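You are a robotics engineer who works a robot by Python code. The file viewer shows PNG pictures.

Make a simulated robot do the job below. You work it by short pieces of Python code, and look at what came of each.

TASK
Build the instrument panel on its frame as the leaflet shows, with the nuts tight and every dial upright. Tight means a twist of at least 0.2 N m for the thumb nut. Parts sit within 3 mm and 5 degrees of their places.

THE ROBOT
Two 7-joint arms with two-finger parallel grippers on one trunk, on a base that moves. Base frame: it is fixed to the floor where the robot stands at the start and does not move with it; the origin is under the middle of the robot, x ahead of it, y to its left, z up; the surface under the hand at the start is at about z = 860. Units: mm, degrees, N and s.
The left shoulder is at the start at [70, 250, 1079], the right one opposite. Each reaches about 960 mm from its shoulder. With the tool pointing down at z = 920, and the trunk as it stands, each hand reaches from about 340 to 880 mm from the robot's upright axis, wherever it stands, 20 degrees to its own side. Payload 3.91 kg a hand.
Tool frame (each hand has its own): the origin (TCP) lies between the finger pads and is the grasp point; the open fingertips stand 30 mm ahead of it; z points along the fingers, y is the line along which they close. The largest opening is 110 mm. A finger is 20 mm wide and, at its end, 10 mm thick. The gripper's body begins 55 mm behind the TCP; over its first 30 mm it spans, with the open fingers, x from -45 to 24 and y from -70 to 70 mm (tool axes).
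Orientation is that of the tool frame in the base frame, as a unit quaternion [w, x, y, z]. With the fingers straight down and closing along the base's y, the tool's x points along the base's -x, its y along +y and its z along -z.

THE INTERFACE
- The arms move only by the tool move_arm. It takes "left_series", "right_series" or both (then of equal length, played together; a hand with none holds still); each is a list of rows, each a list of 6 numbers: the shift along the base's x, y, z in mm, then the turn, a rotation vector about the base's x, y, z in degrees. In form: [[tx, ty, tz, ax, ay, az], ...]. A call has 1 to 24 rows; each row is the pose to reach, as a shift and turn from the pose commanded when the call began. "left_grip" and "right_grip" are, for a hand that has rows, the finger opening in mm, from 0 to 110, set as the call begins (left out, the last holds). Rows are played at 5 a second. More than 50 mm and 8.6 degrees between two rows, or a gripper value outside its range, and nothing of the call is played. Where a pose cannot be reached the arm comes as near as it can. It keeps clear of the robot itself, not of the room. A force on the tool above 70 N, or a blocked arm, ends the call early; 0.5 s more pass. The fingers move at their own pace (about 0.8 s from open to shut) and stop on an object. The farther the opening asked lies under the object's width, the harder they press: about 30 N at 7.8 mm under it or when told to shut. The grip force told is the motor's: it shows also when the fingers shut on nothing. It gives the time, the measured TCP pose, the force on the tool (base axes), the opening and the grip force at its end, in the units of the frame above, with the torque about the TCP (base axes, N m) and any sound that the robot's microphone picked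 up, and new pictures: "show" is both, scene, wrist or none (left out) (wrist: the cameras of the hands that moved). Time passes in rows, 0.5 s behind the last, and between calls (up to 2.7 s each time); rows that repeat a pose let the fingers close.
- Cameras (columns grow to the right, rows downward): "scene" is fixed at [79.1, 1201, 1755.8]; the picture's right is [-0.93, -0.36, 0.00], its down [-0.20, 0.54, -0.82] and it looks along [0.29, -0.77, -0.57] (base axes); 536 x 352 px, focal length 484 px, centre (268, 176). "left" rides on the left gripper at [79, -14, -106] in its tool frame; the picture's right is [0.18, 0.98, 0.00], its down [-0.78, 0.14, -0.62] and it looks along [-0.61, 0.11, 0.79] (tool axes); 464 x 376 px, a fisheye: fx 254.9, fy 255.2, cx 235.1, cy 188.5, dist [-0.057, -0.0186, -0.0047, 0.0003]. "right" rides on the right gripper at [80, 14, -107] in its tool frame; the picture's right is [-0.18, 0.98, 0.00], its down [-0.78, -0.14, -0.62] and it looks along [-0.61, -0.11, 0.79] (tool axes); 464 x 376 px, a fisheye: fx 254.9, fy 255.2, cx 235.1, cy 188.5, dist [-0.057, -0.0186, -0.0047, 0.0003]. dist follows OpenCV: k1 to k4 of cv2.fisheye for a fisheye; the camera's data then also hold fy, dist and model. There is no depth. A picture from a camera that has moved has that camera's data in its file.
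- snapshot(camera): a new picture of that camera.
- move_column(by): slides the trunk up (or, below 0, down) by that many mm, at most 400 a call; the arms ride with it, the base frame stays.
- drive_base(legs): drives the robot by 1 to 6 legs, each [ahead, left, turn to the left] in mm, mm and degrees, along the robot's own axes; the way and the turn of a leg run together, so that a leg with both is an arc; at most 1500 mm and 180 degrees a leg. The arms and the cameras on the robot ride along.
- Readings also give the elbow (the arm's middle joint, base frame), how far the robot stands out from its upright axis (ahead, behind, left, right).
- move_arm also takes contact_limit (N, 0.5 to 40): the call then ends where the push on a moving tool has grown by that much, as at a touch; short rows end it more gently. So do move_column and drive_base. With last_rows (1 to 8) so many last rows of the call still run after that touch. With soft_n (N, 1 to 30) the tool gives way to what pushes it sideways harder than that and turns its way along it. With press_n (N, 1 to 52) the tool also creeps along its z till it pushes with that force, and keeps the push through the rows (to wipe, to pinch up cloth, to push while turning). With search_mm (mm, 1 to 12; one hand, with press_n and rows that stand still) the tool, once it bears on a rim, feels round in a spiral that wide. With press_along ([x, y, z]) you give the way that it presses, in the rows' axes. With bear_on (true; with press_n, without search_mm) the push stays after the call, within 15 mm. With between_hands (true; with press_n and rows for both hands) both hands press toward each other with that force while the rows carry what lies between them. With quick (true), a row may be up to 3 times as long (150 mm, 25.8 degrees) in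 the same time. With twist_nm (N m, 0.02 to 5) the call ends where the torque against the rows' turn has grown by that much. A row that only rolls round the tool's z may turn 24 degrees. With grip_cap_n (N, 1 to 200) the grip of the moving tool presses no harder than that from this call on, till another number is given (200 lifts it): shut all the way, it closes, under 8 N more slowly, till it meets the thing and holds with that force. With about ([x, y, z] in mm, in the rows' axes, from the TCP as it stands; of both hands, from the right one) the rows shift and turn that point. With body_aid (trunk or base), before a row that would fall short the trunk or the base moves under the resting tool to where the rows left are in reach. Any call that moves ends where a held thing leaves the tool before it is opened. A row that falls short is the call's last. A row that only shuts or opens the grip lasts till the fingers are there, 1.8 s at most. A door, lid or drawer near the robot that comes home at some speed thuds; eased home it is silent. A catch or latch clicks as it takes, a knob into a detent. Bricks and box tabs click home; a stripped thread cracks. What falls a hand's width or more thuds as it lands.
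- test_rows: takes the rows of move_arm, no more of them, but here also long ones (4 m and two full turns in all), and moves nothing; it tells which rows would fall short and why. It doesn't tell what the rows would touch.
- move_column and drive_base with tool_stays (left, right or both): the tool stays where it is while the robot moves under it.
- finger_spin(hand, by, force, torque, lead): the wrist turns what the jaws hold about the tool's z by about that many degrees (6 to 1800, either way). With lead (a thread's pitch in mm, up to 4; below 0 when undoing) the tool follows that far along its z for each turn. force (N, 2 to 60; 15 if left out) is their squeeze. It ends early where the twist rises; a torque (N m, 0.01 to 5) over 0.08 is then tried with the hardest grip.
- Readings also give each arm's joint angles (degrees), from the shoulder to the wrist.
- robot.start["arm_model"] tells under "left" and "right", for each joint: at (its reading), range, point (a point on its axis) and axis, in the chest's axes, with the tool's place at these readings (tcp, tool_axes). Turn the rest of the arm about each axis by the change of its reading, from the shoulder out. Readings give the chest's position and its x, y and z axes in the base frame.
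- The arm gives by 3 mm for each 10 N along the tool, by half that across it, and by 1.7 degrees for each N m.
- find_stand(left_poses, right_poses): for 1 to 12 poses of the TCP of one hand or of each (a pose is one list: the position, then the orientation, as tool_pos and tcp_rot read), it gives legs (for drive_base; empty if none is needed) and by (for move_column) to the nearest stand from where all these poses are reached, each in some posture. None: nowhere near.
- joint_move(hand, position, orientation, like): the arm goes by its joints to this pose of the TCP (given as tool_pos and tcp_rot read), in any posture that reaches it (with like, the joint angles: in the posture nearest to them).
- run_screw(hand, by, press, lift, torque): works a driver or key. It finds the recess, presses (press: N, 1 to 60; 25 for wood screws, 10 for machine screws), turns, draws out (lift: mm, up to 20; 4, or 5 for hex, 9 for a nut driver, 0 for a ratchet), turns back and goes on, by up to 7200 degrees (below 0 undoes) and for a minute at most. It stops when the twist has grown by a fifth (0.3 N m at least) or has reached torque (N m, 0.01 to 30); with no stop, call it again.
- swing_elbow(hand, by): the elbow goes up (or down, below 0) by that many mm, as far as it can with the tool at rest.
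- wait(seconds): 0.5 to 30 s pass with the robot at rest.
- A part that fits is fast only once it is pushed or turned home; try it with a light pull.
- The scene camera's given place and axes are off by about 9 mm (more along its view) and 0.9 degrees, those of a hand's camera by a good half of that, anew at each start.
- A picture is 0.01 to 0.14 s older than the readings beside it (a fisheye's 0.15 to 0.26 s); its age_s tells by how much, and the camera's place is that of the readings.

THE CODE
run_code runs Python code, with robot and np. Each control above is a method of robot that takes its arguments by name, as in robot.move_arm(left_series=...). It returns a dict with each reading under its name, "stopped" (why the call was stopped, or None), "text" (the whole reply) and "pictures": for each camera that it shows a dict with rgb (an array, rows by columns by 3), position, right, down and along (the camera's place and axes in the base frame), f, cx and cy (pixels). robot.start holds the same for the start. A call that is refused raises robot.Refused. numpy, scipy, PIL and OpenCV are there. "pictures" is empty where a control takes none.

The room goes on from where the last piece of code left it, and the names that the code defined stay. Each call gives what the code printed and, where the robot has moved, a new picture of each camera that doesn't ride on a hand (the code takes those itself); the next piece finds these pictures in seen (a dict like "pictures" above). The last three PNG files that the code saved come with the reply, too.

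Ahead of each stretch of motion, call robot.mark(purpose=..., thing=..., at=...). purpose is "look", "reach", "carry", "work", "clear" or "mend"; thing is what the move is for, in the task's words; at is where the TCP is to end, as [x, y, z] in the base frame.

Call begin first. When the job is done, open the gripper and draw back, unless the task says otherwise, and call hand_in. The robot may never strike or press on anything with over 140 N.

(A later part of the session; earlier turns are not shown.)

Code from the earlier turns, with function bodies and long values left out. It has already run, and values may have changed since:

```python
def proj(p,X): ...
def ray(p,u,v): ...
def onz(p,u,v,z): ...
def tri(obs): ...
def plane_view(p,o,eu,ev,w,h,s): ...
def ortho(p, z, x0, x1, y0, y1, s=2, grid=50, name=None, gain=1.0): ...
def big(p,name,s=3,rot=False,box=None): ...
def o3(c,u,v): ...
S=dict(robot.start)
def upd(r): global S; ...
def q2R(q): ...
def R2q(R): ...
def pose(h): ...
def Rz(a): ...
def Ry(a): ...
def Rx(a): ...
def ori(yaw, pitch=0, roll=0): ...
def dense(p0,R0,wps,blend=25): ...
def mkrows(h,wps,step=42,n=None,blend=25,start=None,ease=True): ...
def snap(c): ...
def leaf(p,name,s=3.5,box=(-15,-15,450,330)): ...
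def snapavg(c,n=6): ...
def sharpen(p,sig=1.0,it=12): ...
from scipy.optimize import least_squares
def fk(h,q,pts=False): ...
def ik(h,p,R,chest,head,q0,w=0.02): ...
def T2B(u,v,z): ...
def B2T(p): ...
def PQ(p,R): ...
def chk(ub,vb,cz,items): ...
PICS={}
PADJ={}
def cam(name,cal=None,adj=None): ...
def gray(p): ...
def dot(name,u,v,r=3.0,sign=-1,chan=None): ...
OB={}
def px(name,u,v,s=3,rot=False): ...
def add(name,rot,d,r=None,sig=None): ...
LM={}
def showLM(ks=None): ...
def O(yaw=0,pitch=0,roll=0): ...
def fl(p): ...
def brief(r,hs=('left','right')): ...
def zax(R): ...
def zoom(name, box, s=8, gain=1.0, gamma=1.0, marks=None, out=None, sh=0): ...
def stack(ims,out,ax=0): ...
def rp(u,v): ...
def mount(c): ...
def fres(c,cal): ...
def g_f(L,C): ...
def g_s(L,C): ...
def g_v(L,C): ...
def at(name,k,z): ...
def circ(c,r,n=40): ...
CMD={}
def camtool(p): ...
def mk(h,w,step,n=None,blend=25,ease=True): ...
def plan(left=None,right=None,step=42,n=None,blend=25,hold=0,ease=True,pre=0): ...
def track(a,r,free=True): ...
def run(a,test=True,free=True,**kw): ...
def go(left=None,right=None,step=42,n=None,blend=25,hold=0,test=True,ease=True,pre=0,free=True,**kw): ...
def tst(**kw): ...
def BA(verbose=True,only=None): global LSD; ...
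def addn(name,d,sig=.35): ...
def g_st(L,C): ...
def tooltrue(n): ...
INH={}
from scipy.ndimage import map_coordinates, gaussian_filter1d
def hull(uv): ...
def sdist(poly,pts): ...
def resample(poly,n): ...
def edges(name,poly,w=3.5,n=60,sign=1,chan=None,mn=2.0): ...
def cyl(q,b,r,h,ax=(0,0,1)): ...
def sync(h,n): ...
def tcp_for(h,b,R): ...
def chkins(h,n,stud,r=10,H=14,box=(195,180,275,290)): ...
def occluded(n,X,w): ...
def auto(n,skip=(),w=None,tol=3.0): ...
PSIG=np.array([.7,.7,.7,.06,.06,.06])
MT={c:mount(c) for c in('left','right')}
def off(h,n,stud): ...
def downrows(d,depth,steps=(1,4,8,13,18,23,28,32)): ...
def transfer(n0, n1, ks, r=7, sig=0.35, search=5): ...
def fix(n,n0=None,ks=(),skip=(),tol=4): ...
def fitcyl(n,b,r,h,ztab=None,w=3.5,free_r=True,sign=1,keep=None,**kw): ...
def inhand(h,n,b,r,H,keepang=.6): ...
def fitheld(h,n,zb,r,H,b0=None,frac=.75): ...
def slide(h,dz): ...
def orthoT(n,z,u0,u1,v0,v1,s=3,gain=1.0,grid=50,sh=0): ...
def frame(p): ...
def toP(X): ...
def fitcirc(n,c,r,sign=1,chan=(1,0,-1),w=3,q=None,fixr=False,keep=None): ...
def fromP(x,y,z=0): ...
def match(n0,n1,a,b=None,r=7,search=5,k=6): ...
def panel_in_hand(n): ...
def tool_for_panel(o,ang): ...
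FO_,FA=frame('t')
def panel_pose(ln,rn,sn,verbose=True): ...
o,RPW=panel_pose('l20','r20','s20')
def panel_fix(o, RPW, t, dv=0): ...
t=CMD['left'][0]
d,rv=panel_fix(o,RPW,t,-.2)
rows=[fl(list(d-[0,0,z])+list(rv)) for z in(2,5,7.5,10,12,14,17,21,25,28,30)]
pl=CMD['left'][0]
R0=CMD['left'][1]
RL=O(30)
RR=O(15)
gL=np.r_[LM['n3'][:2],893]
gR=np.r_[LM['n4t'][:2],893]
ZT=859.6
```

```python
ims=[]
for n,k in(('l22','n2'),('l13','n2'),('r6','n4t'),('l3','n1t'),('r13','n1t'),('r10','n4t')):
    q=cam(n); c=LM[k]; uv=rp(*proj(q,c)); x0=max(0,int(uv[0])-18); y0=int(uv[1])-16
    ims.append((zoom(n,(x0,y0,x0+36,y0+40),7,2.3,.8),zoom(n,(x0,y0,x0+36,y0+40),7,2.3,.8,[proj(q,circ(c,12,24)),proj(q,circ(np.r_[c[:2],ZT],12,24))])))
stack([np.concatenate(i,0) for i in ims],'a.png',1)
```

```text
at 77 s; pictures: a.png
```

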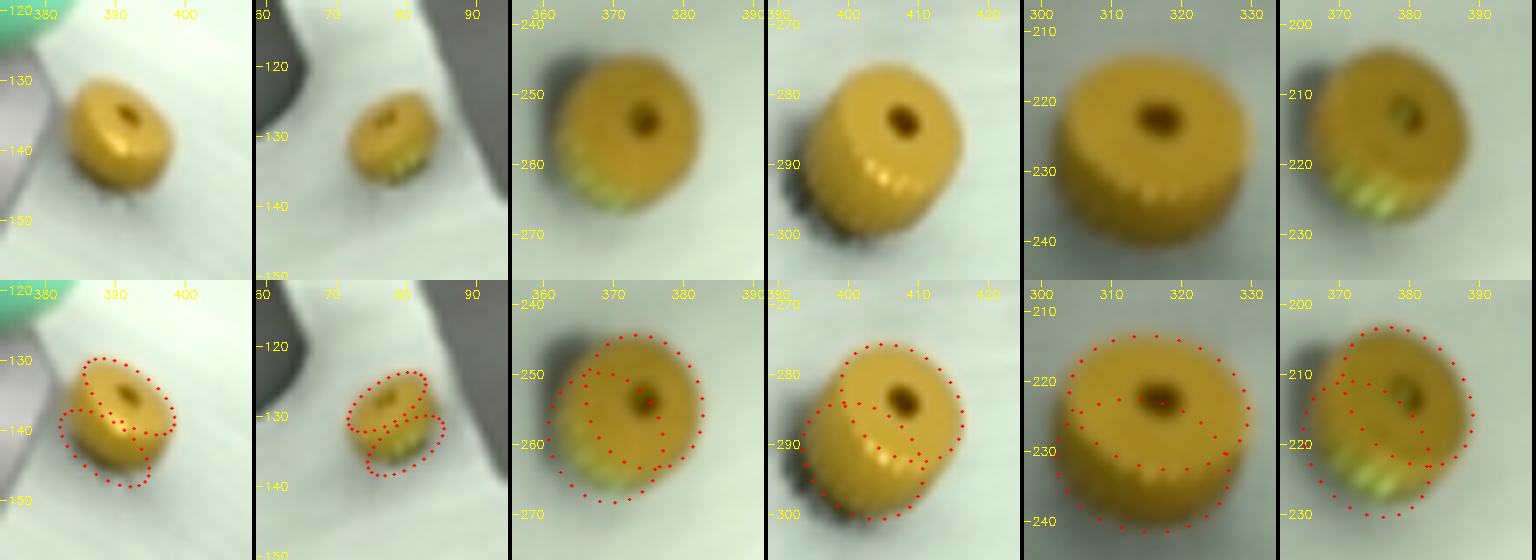

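```python
NT=873.8
def fitnut(n,c,keepfrac=None):
    q=cam(n); b=np.r_[c[:2],NT-10]
    c1,r1,e1,N=fitcirc(n,np.r_[c[:2],NT],12,sign=-1,chan=(1,0,-1),w=2.5,keep=lambda E:E[:,1]>proj(q,np.r_[c[:2],NT])[1]-7)
    print(n,'nut',B2T(c1),'r %.2f e %.2f'%(r1,e1)); return c1
cL=at('l22','n3',NT); print(B2T(cL)); fitnut('l22',cL)
cR=onz(cam('r22'),*rp(234.5,242.7),NT); print(B2T(cR)); fitnut('r22',cR)
sync('left','l22'); sync('right','r22')
gL=np.r_[cL[:2],895]; gR=np.r_[cR[:2],895]
r=go(left=[(gL,RL)],right=[(gR,RR)],step=22,left_grip=40,right_grip=40,hold=1)
PICS['l23']=snapavg('left'); PICS['r23']=snapavg('right')
def toolov(n,h,z,r_,x=0,y=0): 
    return proj(cam(MT[h]),circ([x,y,z],r_))
stack([zoom('l23',(185,170,275,260),8,1.4,.8,[toolov('l23','left',21.2,12),toolov('l23','left',21.2,3)]),zoom('r23',(190,170,280,260),8,1.6,.8,[toolov('r23','right',21.2,12),toolov('r23','right',21.2,3)])],'a.png',1)
```

```text
[275.6 577.  873.8]
l22 nut [275.4 577.  873.8] r 12.24 e 0.08
[ 275.6 -291.7  873.8]
r22 nut [ 275.  -291.8  873.8] r 12.26 e 0.08
t 77.9 stopped: None
  left T [274.3 577.5 894.3] z [0.004, 0.002, -1.0] yaw 29.8 F [ 0.7  0.6 -0.4] Tq [0.03, 0.01, -0.03] w 40.6 g 0.1 J [48, 90, -117, 114, -138, 31, -98]
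  right T [ 275.  -290.7  893.2] z [0.003, 0.003, -1.0] yaw 15.1 F [ 0.7  0.4 -0.4] Tq [-0.01, -0.0, 0.02] w 39.9 g 0.1 J [48, 73, -121, 127, -157, 51, -111]
    left meas-cmd [-1.3  0.4 -0.7] [0.09, -0.21, -0.18]
    right meas-cmd [-0.6  1.  -1.8] [0.17, -0.19, 0.11]
at 78 s; pictures: scene, a.png
```

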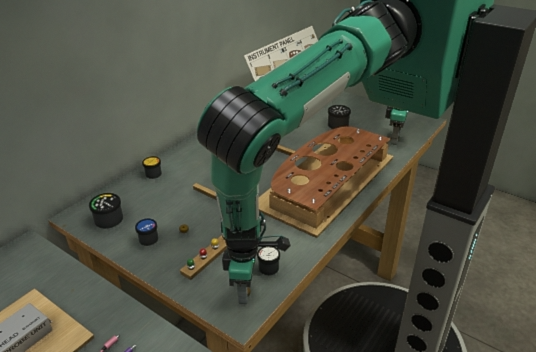

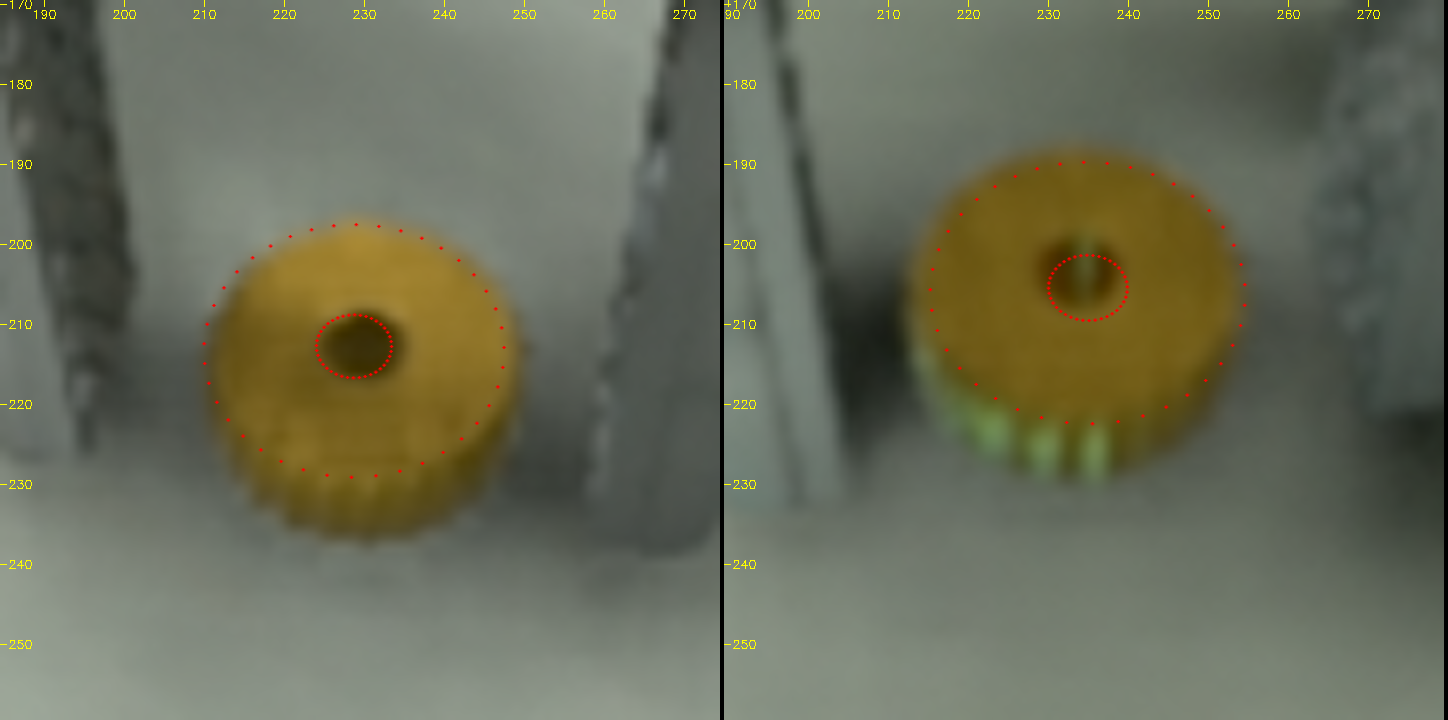

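```python
r=run(dict(left_series=[[0.]*6],right_series=[[0.]*6]),left_grip=10,right_grip=10)
PICS['l24']=snapavg('left'); PICS['r24']=snapavg('right')
def heldnut(h,n,ztool):
    m=cam(MT[h]); p=dict(PICS[n]); c=np.array([0,0,ztool])
    for w in(3,2):
        E=edges(n,hull(proj(m,circ(c,12.2,90))),w=w,n=120,sign=-1,chan=(1,0,-1),mn=1.5)
        X=np.array([onz(m,*e,ztool) for e in E]); X=X[(X[:,0]<c[0]-4)&(np.abs(X[:,1])<10)]
        s=least_squares(lambda x: np.r_[np.hypot(*(X[:,:2]-x[:2]).T)-12.25],c[:2],loss='cauchy',f_scale=.3); c[:2]=s.x
    print(h,'nut top in tool',np.round(c,2).tolist(),len(X)); return c
ims=[]
for h in('left','right'):
    zs=[tooltrue(h[0]+'23')[0][2],tooltrue(h[0]+'24')[0][2],PICS[h[0]+'23']['tool'][0][2],PICS[h[0]+'24']['tool'][0][2]]; print(zs)
    c=heldnut(h,h[0]+'24',np.mean(zs)-NT); INH[h]=(c+[0,0,14],np.array([0,0,-1.]))
    ims.append(zoom(h[0]+'24',(190,170,280,260),8,1.6,.8,[toolov(0,h,c[2],12.2,*c[:2]),toolov(0,h,c[2],3.2,*c[:2])]))
stack(ims,'a.png',1)
eL=tcp_for('left',LM['tLn']+[0,0,4],RL); eR=tcp_for('right',LM['tRn']+[0,0,4],RR)
pl=CMD['left'][0]; pr=CMD['right'][0]
wl=[(pl+T2B(5,-5,85),RL),(T2B(305,440,1000),RL),(T2B(305,310,1000),RL),(eL,RL)]
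wr=[(pr+T2B(15,5,70),RR),(T2B(315,-240,998),RR),(T2B(305,-165,997),RR),(eR,RR)]
tst(left=wl,right=wr)
```

```text
t 78.5 stopped: None
  left T [274.3 577.3 894.6] z [0.002, 0.001, -1.0] yaw 29.8 F [-0.1  0.3 -0.2] Tq [-0.01, 0.03, 0.02] w 24.3 g 30.0 J [48, 90, -117, 114, -138, 31, -98]
  right T [ 275.5 -291.6  895.8] z [0.004, -0.001, -1.0] yaw 15.1 F [-0.4 -0.   0.7] Tq [0.02, -0.04, 0.01] w 24.8 g 29.8 J [48, 73, -121, 127, -157, 51, -111]
    left meas-cmd [-0.8  0.1 -0.2] [0.02, -0.04, -0.13]
    right meas-cmd [ 0.  -0.2  1.3] [-0.1, -0.19, 0.08]
[np.float64(893.7235033125055), np.float64(894.0282656579388), np.float64(894.3), np.float64(894.6)]
left nut top in tool [0.5, -0.04, 20.36] 38
[np.float64(894.2350674990283), np.float64(894.9136578732125), np.float64(893.2), np.float64(895.8)]
right nut top in tool [-0.27, -0.5, 20.74] 37
11 every row is in reach
at 79 s; pictures: scene, a.png
```

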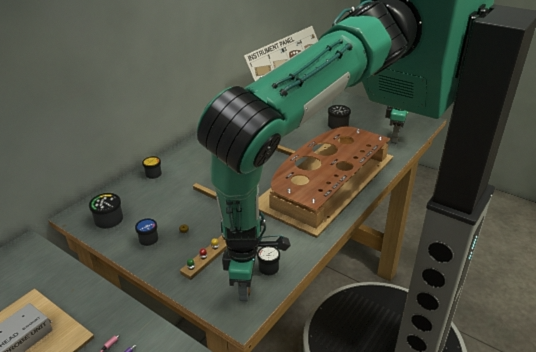

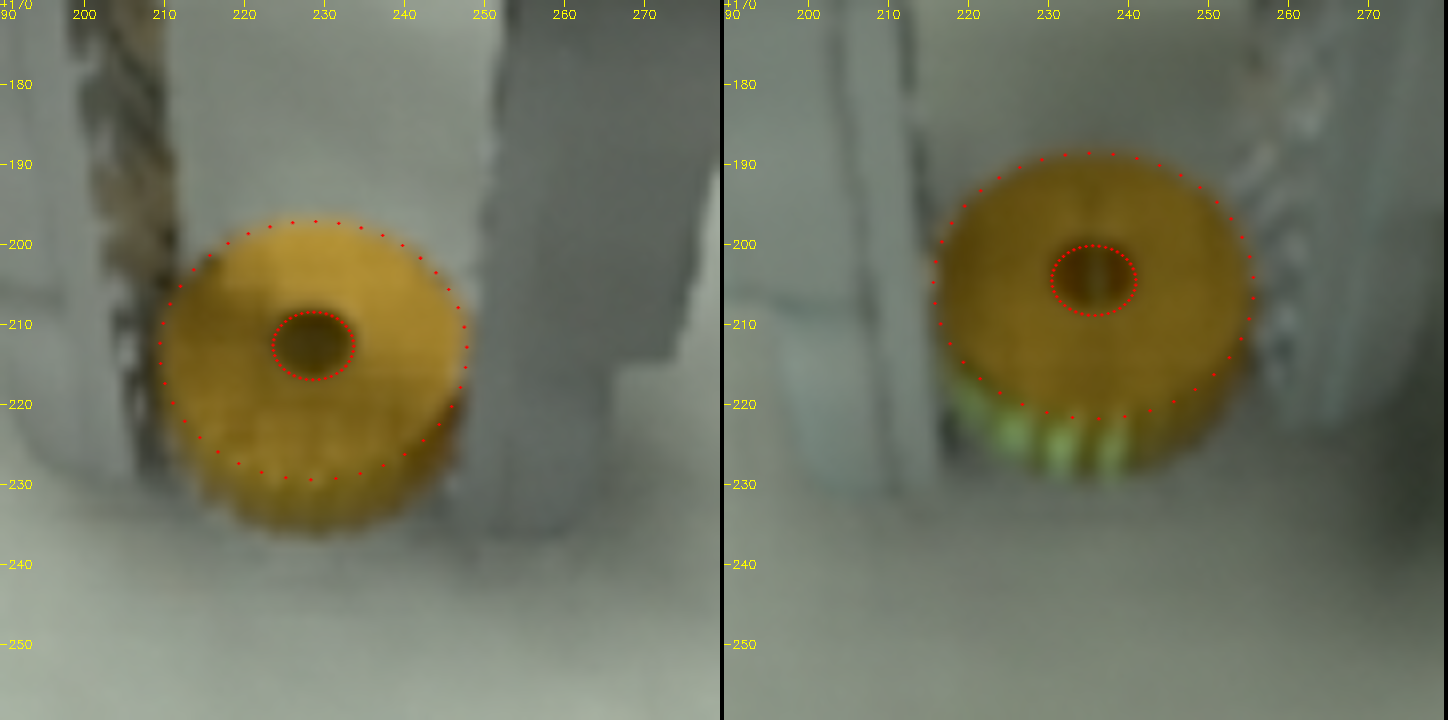

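```python
robot.mark(purpose='carry',thing='thumb nuts',at=fl(eL-[0,0,6]))
r=go(left=wl,right=wr,blend=25,hold=1,step=38)
PICS['l25']=snapavg('left'); PICS['r25']=snapavg('right')
auto('l25',tol=4); auto('r25',tol=4)
big(PICS['l25'],'b.png',3,rot=True); big(PICS['r25'],'c.png',3,rot=True)
```

```text
t 81.5 stopped: None
  left T [277.9 269.1 990.4] z [0.0, 0.0, -1.0] yaw 29.9 F [-0.   0.1 -0.7] Tq [0.03, 0.01, 0.0] w 24.3 g 29.9 J [47, 55, -110, 143, -150, 81, -52]
  right T [ 273.9 -142.1  988.4] z [0.004, -0.001, -1.0] yaw 15.1 F [-0.6  1.  -1.9] Tq [0.01, -0.01, -0.02] w 24.8 g 29.9 J [50, 54, -115, 144, -152, 81, -94]
    left meas-cmd [-0.4  0.   0.1] [0.0, -0.0, -0.05]
    right meas-cmd [-0.1 -1.  -2.2] [-0.05, -0.25, 0.11]
l25 ['bLn']
r25 ['bRn']
at 81 s; pictures: scene, b.png, c.png
```

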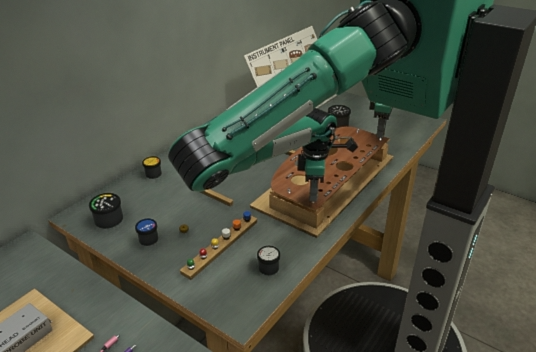

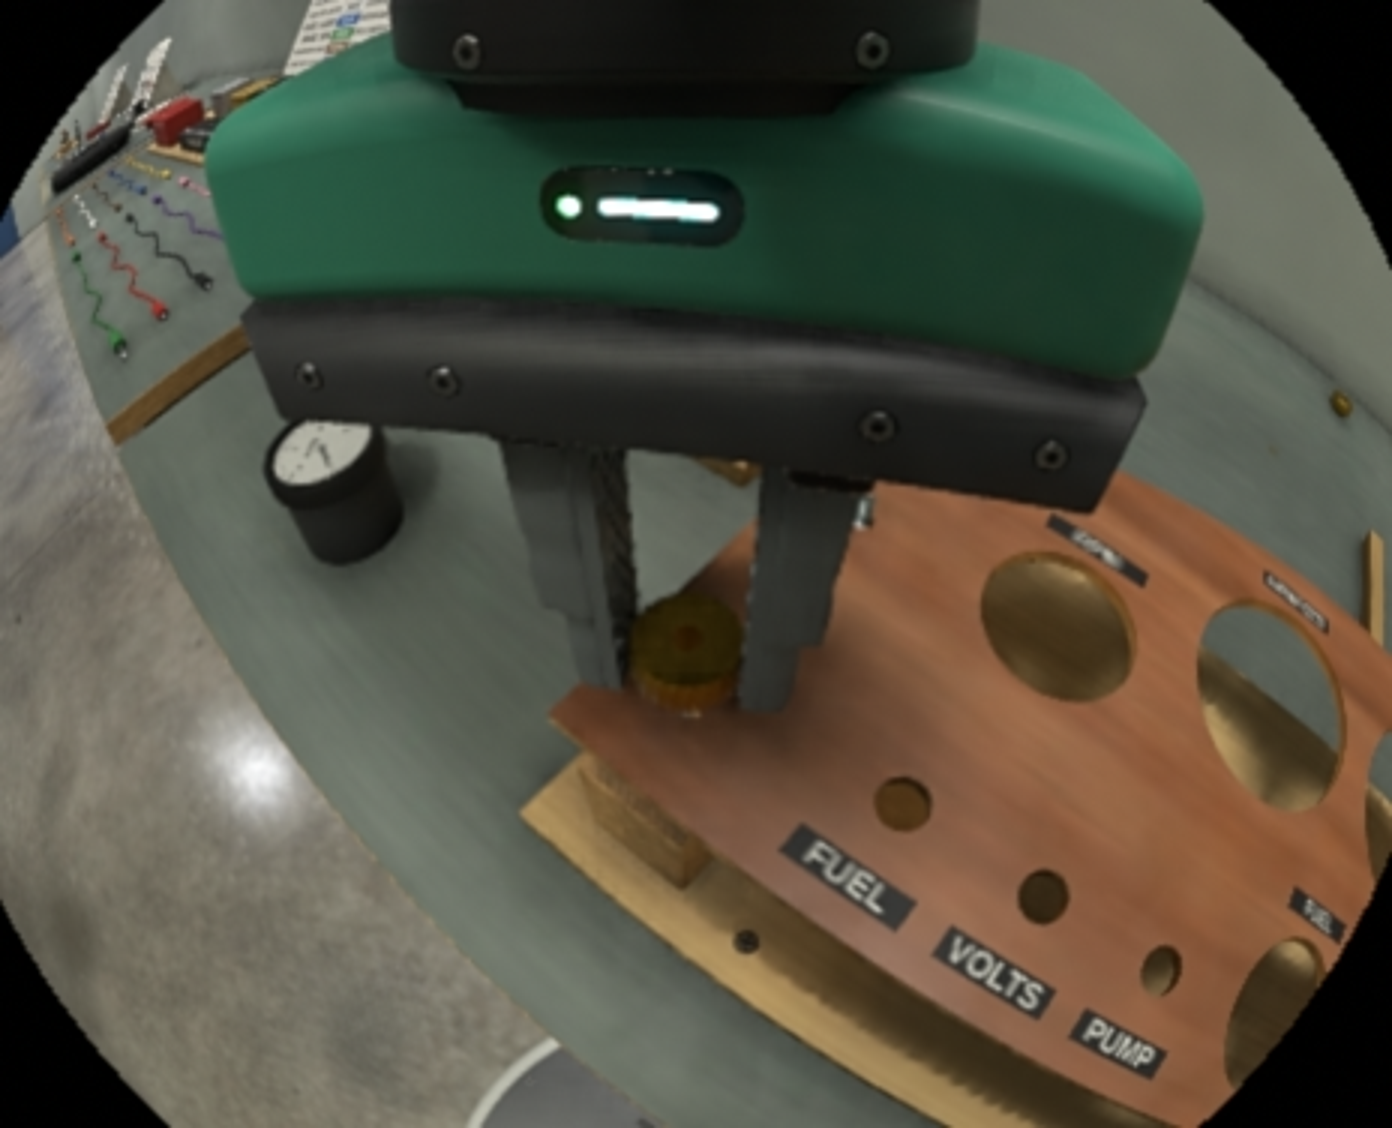

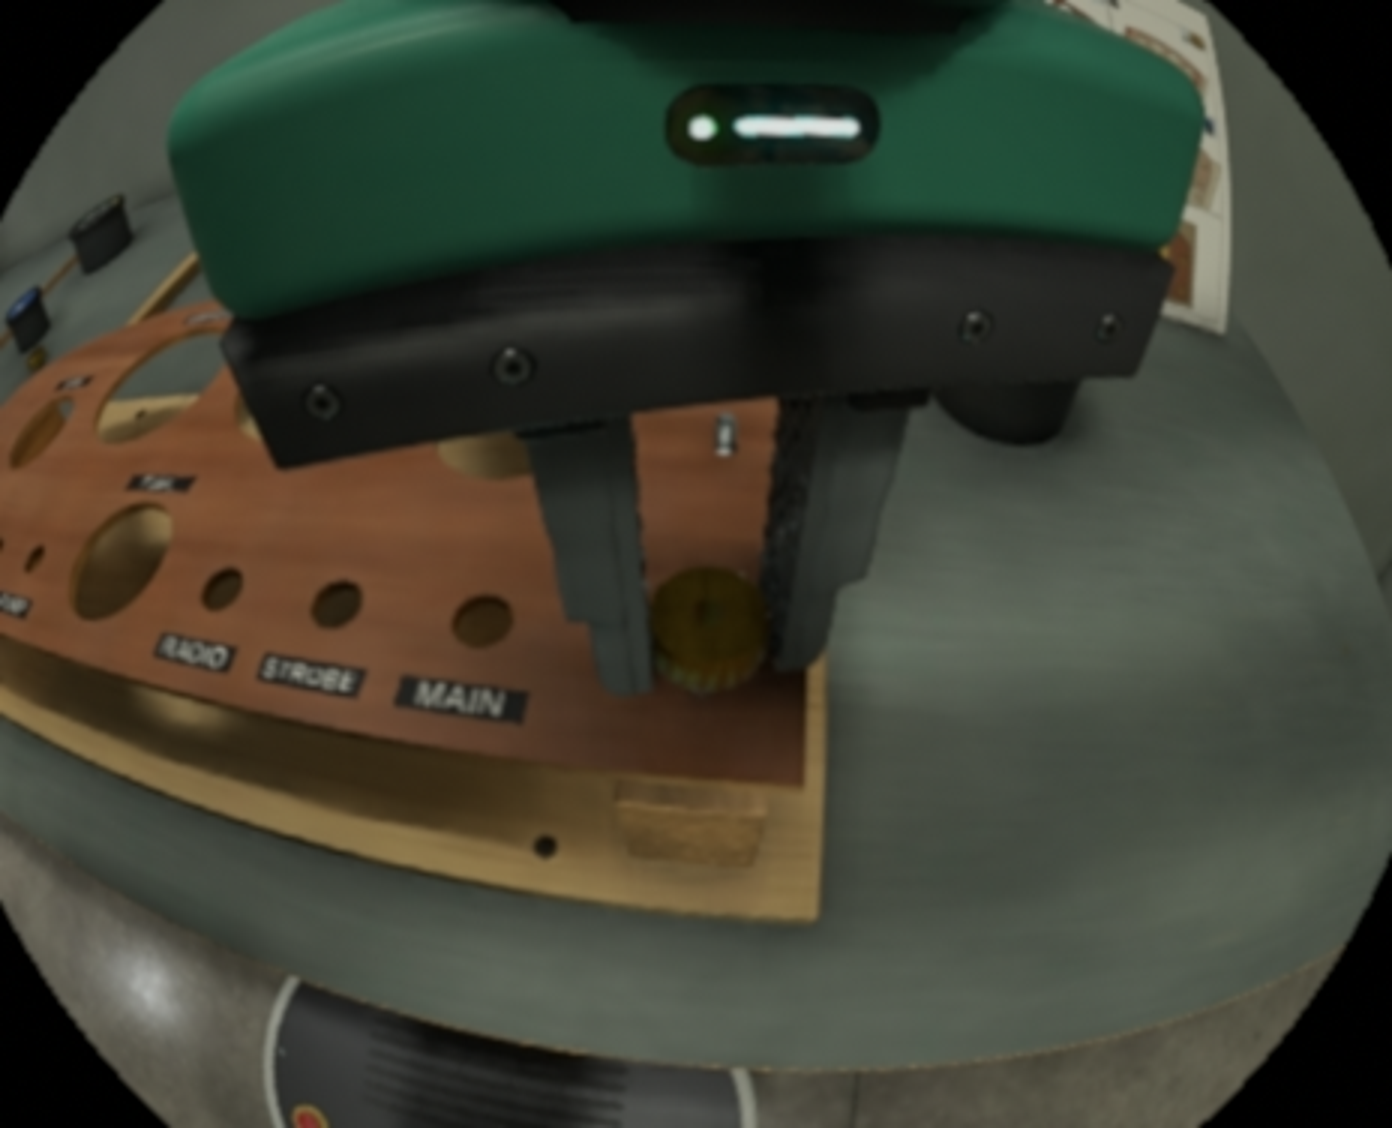

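```python
def rect(cx,cy,a,b,n=10):
    t=np.linspace(-1,1,n)[1:-1]; o=np.ones(len(t)); t2=np.array([-.35,.35]); o2=np.ones(2)
    P_=np.r_[np.c_[o*a,t*b],np.c_[-o*a,t*b],np.c_[t2*a,o2*b],np.c_[t2*a,-o2*b]]+[cx,cy]
    N=np.r_[np.c_[o,0*o],np.c_[-o,0*o],np.c_[0*o2,o2],np.c_[0*o2,-o2]]; return P_,N
def ring(cx,cy,r,n):
    a=np.linspace(0,2*np.pi,n,endpoint=False); N=np.c_[np.cos(a),np.sin(a)]; return N*r+[cx,cy],N
HOLES=dict(A=(74,50,40.2),B=(74,-50,40.2),W=(47,137,26.4),Y=(47,-137,26.4),C=(-23,0,26.3),a1=(-29,148,7.3),a2=(-29,104,7.3),a3=(-29,60,7.3),a4=(-29,-60,7.8),a5=(-29,-104,7.8),a6=(-29,-148,7.8))
LABS={**{'l%d'%(i+1):(-52.3,y,4.5,17) for i,y in enumerate((148,104,60,-60,-104,-148))},'lW':(83.3,137,4.4,20),'lY':(83.3,-137,4.4,20),'lC':(13,0,4.4,20),'lA':(125,50,4.4,20),'lB':(125,-50,4.4,20)}
FILLED=set()
def shapes():
    D={k:ring(*v,36 if v[2]>20 else 16) for k,v in HOLES.items() if k not in FILLED}; D.update({k:rect(*v) for k,v in LABS.items()}); return D
PP=np.array([0,0,0,940.3])
def pw(P2,pp=None):
    pp=PP if pp is None else pp; P2=np.atleast_2d(P2)
    return np.r_[FO_[:2],pp[3]]+Rz(FA+pp[2]).apply(np.c_[P2+pp[:2],np.zeros(len(P2))])
def occl_many(n,X,w,held=0):
    t,R=tooltrue(n); c=R.inv().apply(cam(n)['position']-t); x=R.inv().apply(X-t)
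    s=np.linspace(0,1,200)[None,:,None]; p=c+(x[:,None,:]-c)*s
    body=(p[...,2]<-51)&(p[...,0]<28)&(np.abs(p[...,1])<64)
    fing=(p[...,2]>-56)&(p[...,2]<34)&(np.abs(p[...,0])<14)&(np.abs(p[...,1])<w/2+20)&(np.abs(p[...,1])>w/2-4)
    hl=(np.hypot(p[...,0],p[...,1])<held[0]+3)&(p[...,2]>held[1]-2)&(p[...,2]<held[2]+2) if held else False
    return (body|fing|hl).any(1)
def panel_edges(n,held=None,w=None,search=3.0,world=None,block=None):
    p=PICS[n]; q=cam(n); f=p['f32']; g=(f[...,0]-f[...,1]); world=world or pw
    w=w if w is not None else S[p['cam']+'_width']; out=[]
    t=np.arange(-search-1.5,search+1.51,.1)
    for k,(P2,N2) in shapes().items():
        X=world(P2); uv=proj(q,X); T2=np.c_[-N2[:,1],N2[:,0]]
        tt=proj(q,world(P2+.2*T2))-uv; nn=np.c_[tt[:,1],-tt[:,0]]; nn/=np.linalg.norm(nn,axis=1)[:,None]+1e-9
        dn=proj(q,world(P2+.2*N2))-uv; nn*=np.sign((nn*dn).sum(1))[:,None]; sc=(nn*dn).sum(1)/.2
        ok=(uv[:,0]>7)&(uv[:,0]<456)&(uv[:,1]>7)&(uv[:,1]<368)&(np.hypot(uv[:,0]-235,uv[:,1]-188)<243)&~occl_many(n,X,w,held)&(sc>.35)
        if block is not None: ok&=~block(q['position'],X)
        for i in np.where(ok)[0]:
            z=uv[i]+t[:,None]*nn[i]; v=map_coordinates(g,[z[:,1],z[:,0]],order=1); d=gaussian_filter1d(v,6,order=1,mode='nearest')*10
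            j=15+np.argmax(d[15:-15])
            if d[j]>2.5 and 15<j<len(t)-16: out.append((*P2[i],*z[j],*nn[i],k[0]=='l'))
    return np.array(out)
PE={}
def fixpose(ns,panel=False,verbose=True,**kw):
    ns=[ns] if isinstance(ns,str) else ns
    global PP
    for it in range(2):
        for n in ns: PE[n]=panel_edges(n,search=3.5 if it==0 else 1.8,**{k:(v[n] if isinstance(v,dict) else v) for k,v in kw.items()})
        ks={n:[k for (m,k) in OB if m==n and k in LM] for n in ns}
        def f(x):
            pp=x[-4:] if panel else PP; res=[]
            for i,n in enumerate(ns):
                a=x[8*i:8*i+6]; q=cam(n,adj=a); E=PE[n]
                if len(E): res.append((((proj(q,pw(E[:,:2],pp))-E[:,2:4])*E[:,4:6]).sum(1)+np.where(E[:,6],x[8*i+6],x[8*i+7]))/.6)
                for k in ks[n]: res.append((proj(q,LM[k])-OB[(n,k)][:2])/OB[(n,k)][2])
                res.append(a/PSIG); res.append(x[8*i+6:8*i+8]/.3)
            if panel: res.append((pp-[0,0,0,940.2])/[.5,.5,.1,.5])
            return np.concatenate(res)
        x0=np.concatenate([np.r_[PADJ.get(n,np.zeros(6)),0,0] for n in ns]+([PP] if panel else []))
        s=least_squares(f,x0,loss='soft_l1',x_scale='jac')
        for i,n in enumerate(ns): PADJ[n]=s.x[8*i:8*i+6].copy()
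        if panel: PP=s.x[-4:].copy()
    if verbose:
        for i,n in enumerate(ns): print(n,'edges',len(PE[n]),ks[n],'adj',np.round(s.x[8*i:8*i+8],2).tolist())
        print('median res %.2f'%np.median(np.abs(s.fun)),'PP',np.round(PP,2).tolist())
FO_,FA=frame('t')
add('l25',True,dict(cBL=(519,814))); add('r25',True,dict(cBR=(818,921),tRf=(726,419),lfBR=(1224,334)),sig=.5); add('r25',True,dict(bLf=(141,414)),2.6,.4)
transfer('r18','r21',['cBR'],r=6); OB[('r21','n4t')]=(*dot('r21',*proj(cam('r21'),LM['n4t']),5),.25); addn('r21',dict(tRf=(74.4,170.5),tRn=(40.5,245.7)),.5)
NUT=(12.5,20,35)
fixpose(['l25','r25','r21','r22'],panel=True,held=dict(l25=NUT,r25=NUT,r21=None,r22=None),w=dict(l25=24,r25=24,r21=46,r22=48))
def showfit(n,box=(0,120,464,376),s=3):
    E=PE[n]; return zoom(n,box,s,1.3,.9,[proj(cam(n),pw(E[:,:2]))])
stack([showfit('l25'),showfit('r25')],'a.png')
print(B2T(off('left','l25','tLn')),B2T(off('right','r25','tRn')))
```

```text
r21 transferred ['cBR']
l25 edges 213 ['bLn', 'cBL'] adj [-2.2, -0.59, 1.15, 0.01, 0.03, -0.03, -0.21, -0.17]
r25 edges 201 ['bRn', 'cBR', 'tRf', 'lfBR', 'bLf'] adj [0.01, 1.2, -0.3, 0.01, -0.05, -0.06, -0.23, -0.1]
r21 edges 99 ['cBR', 'n4t', 'tRf', 'tRn'] adj [-0.35, 0.32, 0.46, -0.0, -0.01, 0.02, -0.1, -0.38]
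r22 edges 37 ['bRn', 'cBR', 'tRn'] adj [-0.1, 0.15, 1.02, 0.01, -0.02, 0.04, -0.2, -0.24]
median res 0.34 PP [0.66, -0.17, 0.04, 940.12]
[-0.9 -0.2  5.4] [-0.6 -1.4  3.5]
at 81 s; pictures: a.png
```

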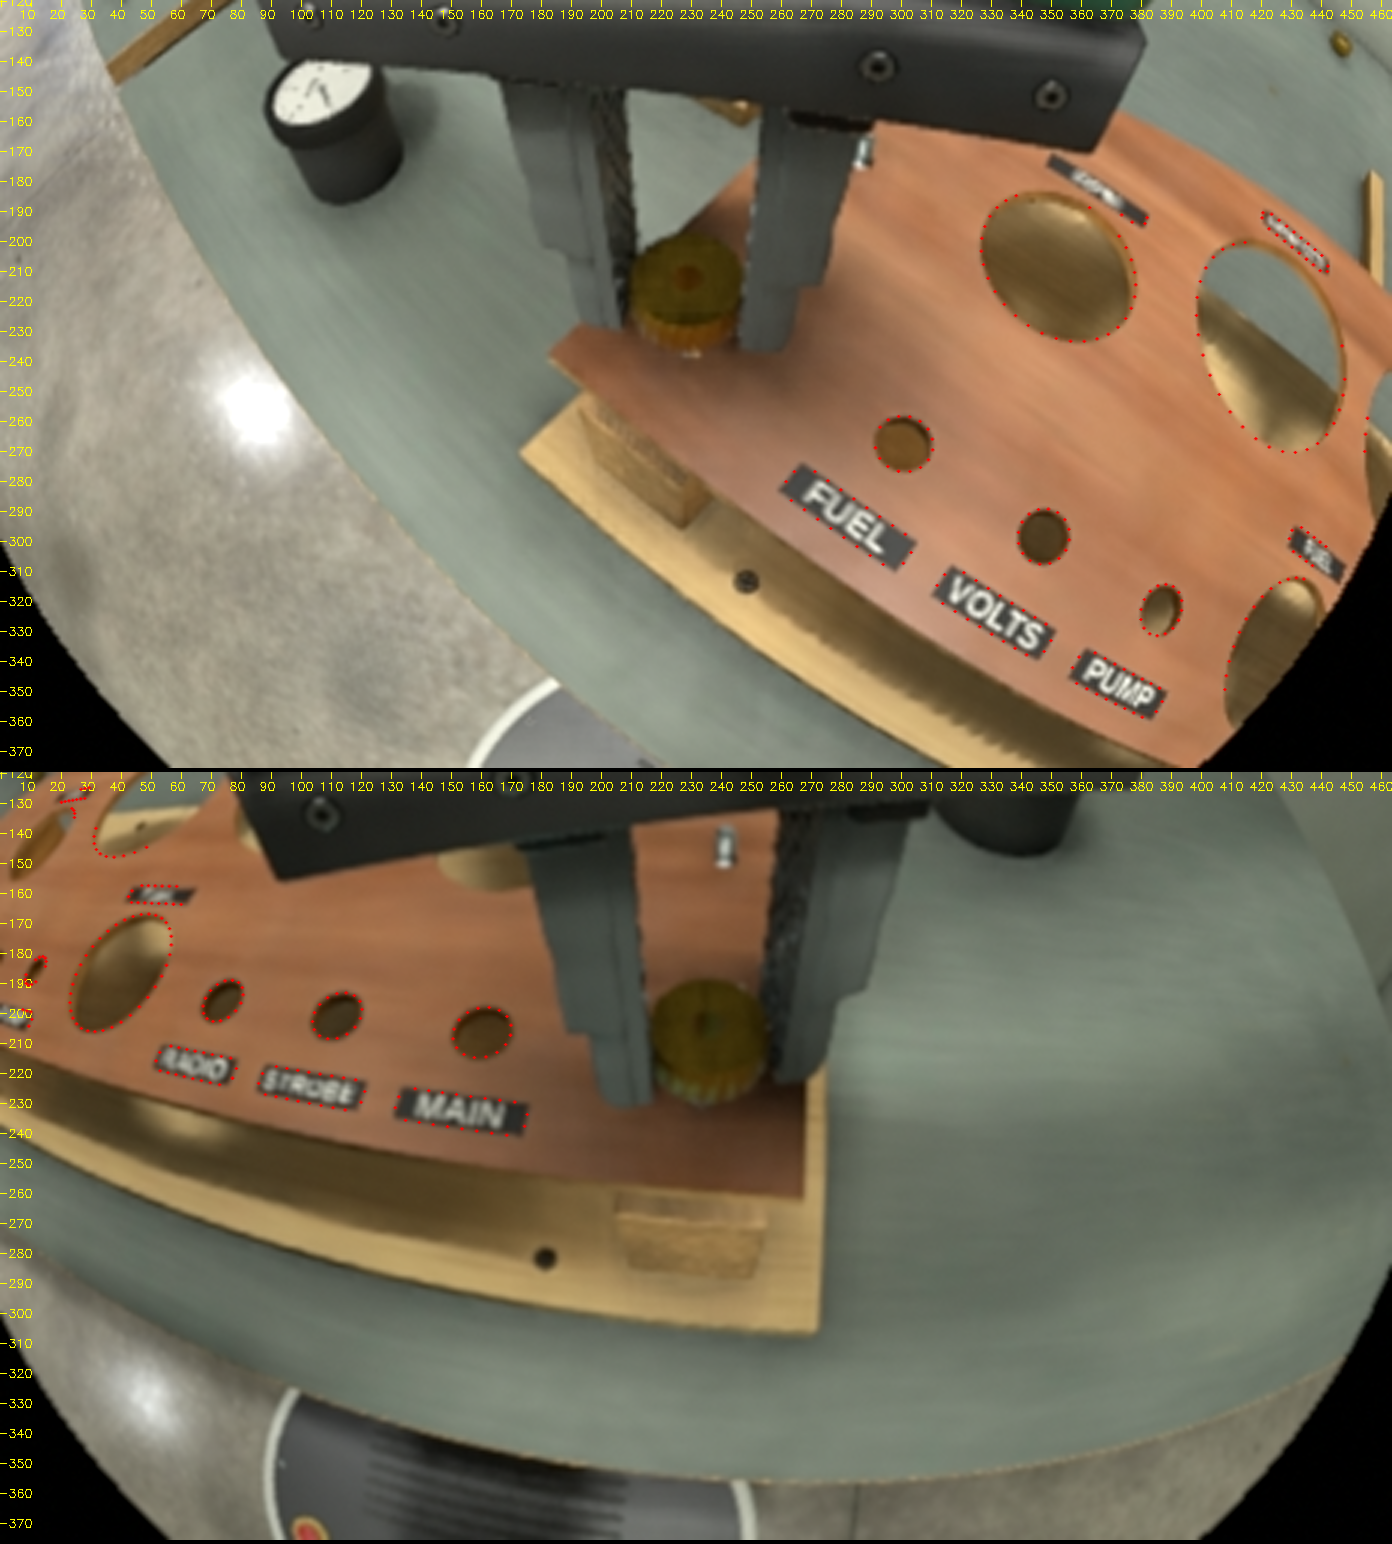

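```python
dL=off('left','l25','tLn'); dR=off('right','r25','tRn'); sync('left','l25'); sync('right','r25')
zs=(-2.5,-1,.5,2,3.5,5,6.5,8)
a=dict(left_series=[fl([-dL[0],-dL[1],-dL[2]-z,0,0,0]) for z in zs],right_series=[fl([-dR[0],-dR[1],-dR[2]-z,0,0,0]) for z in zs])
r=run(a,contact_limit=5)
def look(i,hs=('left','right'),held=None,v=False,**kw):
    for h in hs:
        n=h[0]+str(i); PICS[n]=snapavg(h,4); auto(n,tol=4,skip=['n3','n4t']); fixpose(n,held=held,verbose=v,**kw)
look(26,held=NUT)
print(B2T(off('left','l26','tLn')),B2T(off('right','r26','tRn')))
stack([zoom('l26',(190,170,280,260),8,1.6,.8),zoom('r26',(190,170,280,260),8,1.8,.8)],'a.png',1)
```

```text
t 82.5 stopped: stopped in row 2 (left hand): the force on the tool changed by as much as was asked; the commanded pose now lies on the row's line, as far along as the tool got
  left T [279.2 269.6 988.5] z [-0.003, 0.001, -1.0] yaw 29.8 F [-1.   0.3  0. ] Tq [0.04, 0.02, -0.04] w 24.3 g 29.6 J [47, 55, -110, 143, -150, 81, -52]
  right T [ 274.  -140.5  989.2] z [0.004, -0.001, -1.0] yaw 15.1 F [ 0.2 -0.4 -0.2] Tq [-0.01, 0.03, 0.0] w 24.8 g 29.9 J [50, 53, -115, 143, -151, 81, -94]
  !! ["stopped in row 2 (left hand): the force on the tool changed by as much as was asked; the commanded pose now lies on the row's line, as far along as the tool got"]
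    left meas-cmd [ 1.   0.5 10.2] [0.06, 0.25, -0.14]
    right meas-cmd [ 0.2  0.5 10.6] [0.05, 0.03, 0.02]
l26 ['bLf', 'bLn']
r26 ['bRn']
[-0.1  1.2  4.1] [ 0.3 -0.3  3. ]
at 82 s; pictures: scene, a.png
```

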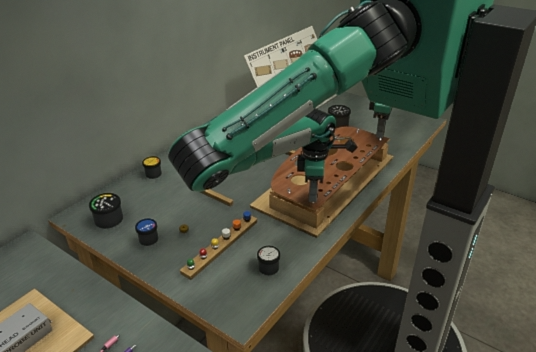

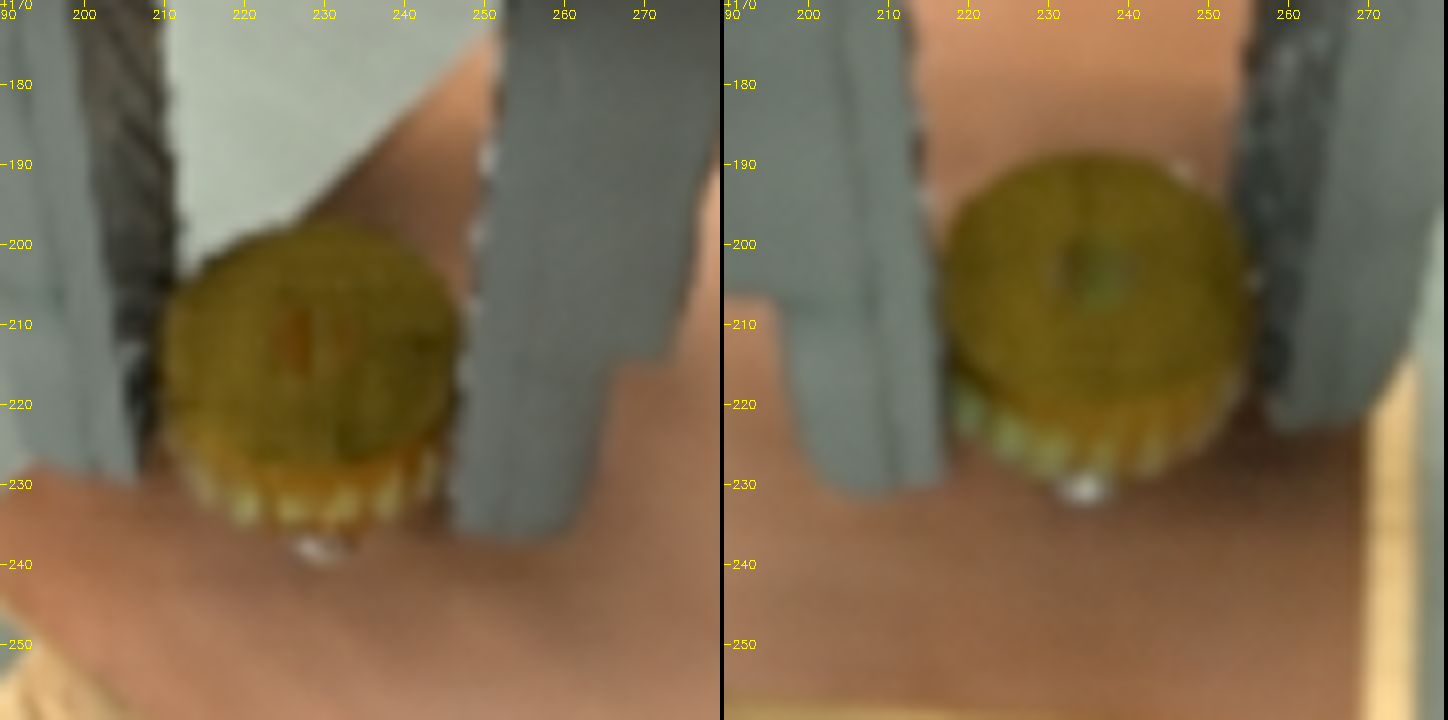

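```python
OB.pop(('l26','bLf'),None); transfer('l25','l26',['cBL']); fixpose('l26',held=NUT); print(B2T(off('left','l26','tLn')),B2T(tooltrue('l26')[0]),B2T(tooltrue('l25')[0]))
PICS['s26']=snapavg('scene',12)
stack([zoom('s26',(295,175,335,215),18,1.3,.8),zoom('s26',(362,115,402,155),18,1.3,.8)],'a.png',1)
```

```text
l26 transferred ['cBL']
l26 edges 209 ['bLn', 'cBL'] adj [0.21, 0.19, 1.53, -0.06, -0.04, -0.0, -0.2, -0.16]
median res 0.29 PP [0.66, -0.17, 0.04, 940.12]
[-0.1  1.2  4. ] [278.3 270.2 990.3] [277.3 268.8 991.6]
at 82 s; pictures: a.png
```

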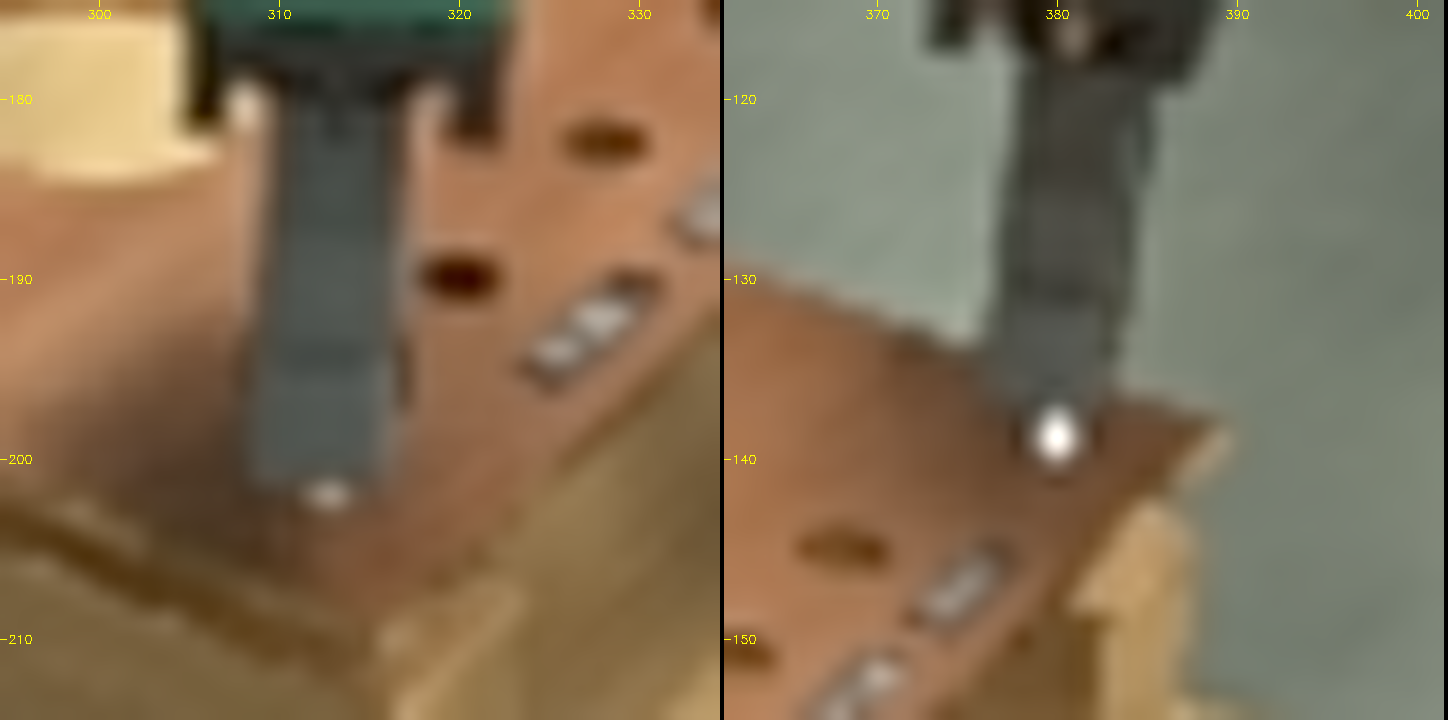

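```python
for n,k in(('l25','tLn'),('l26','tLn'),('r26','tRn')):
    q=cam(n); E=proj(q,circ(np.r_[LM[k][:2],940.2],3,72)); print(n,np.array(rp(*E[E[:,1].argmin()])))
dL=off('left','l26','tLn'); dR=off('right','r26','tRn'); sync('left','l26'); sync('right','r26')
zs=(-2,-.5,1,2.5,4,5.5,7,8.5)
a=dict(left_series=[fl([-dL[0]*.8,-dL[1]*.8,-dL[2]-z,0,0,0]) for z in zs],right_series=[fl([-dR[0],-dR[1],-dR[2]-z,0,0,0]) for z in zs])
r=run(a,contact_limit=6)
look(27,held=NUT)
print(B2T(off('left','l27','tLn')),B2T(off('right','r27','tRn')))
stack([zoom('l27',(190,170,280,260),8,1.6,.8),zoom('r27',(190,170,280,260),8,1.8,.8)],'a.png',1)
```

```text
l25 [229.3 237.9]
l26 [230.1 239. ]
r26 [234.6 231.5]
t 83.5 stopped: stopped in row 3 (left hand): the force on the tool changed by as much as was asked; the commanded pose now lies on the row's line, as far along as the tool got
  left T [279.  269.3 988.8] z [0.0, 0.0, -1.0] yaw 29.8 F [-0.7 -0.3  0.1] Tq [-0.01, 0.01, -0.02] w 24.3 g 29.9 J [47, 55, -110, 143, -150, 81, -52]
  right T [ 273.8 -141.4  987.7] z [0.004, -0.001, -1.0] yaw 15.1 F [ 0.1  0.7 -0.7] Tq [0.0, -0.01, 0.05] w 24.8 g 30.1 J [50, 53, -115, 143, -152, 81, -94]
  !! ["stopped in row 3 (left hand): the force on the tool changed by as much as was asked; the commanded pose now lies on the row's line, as far along as the tool got"]
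    left meas-cmd [ 0.7  0.  11. ] [-0.11, -0.06, -0.11]
    right meas-cmd [ 0.  -0.5  9.6] [0.06, -0.02, 0.05]
l27 ['bLn']
r27 ['bLf', 'bRn']
[ 1.3 -0.7  3.6] [-0.3 -0.4  1.4]
at 84 s; pictures: scene, a.png
```

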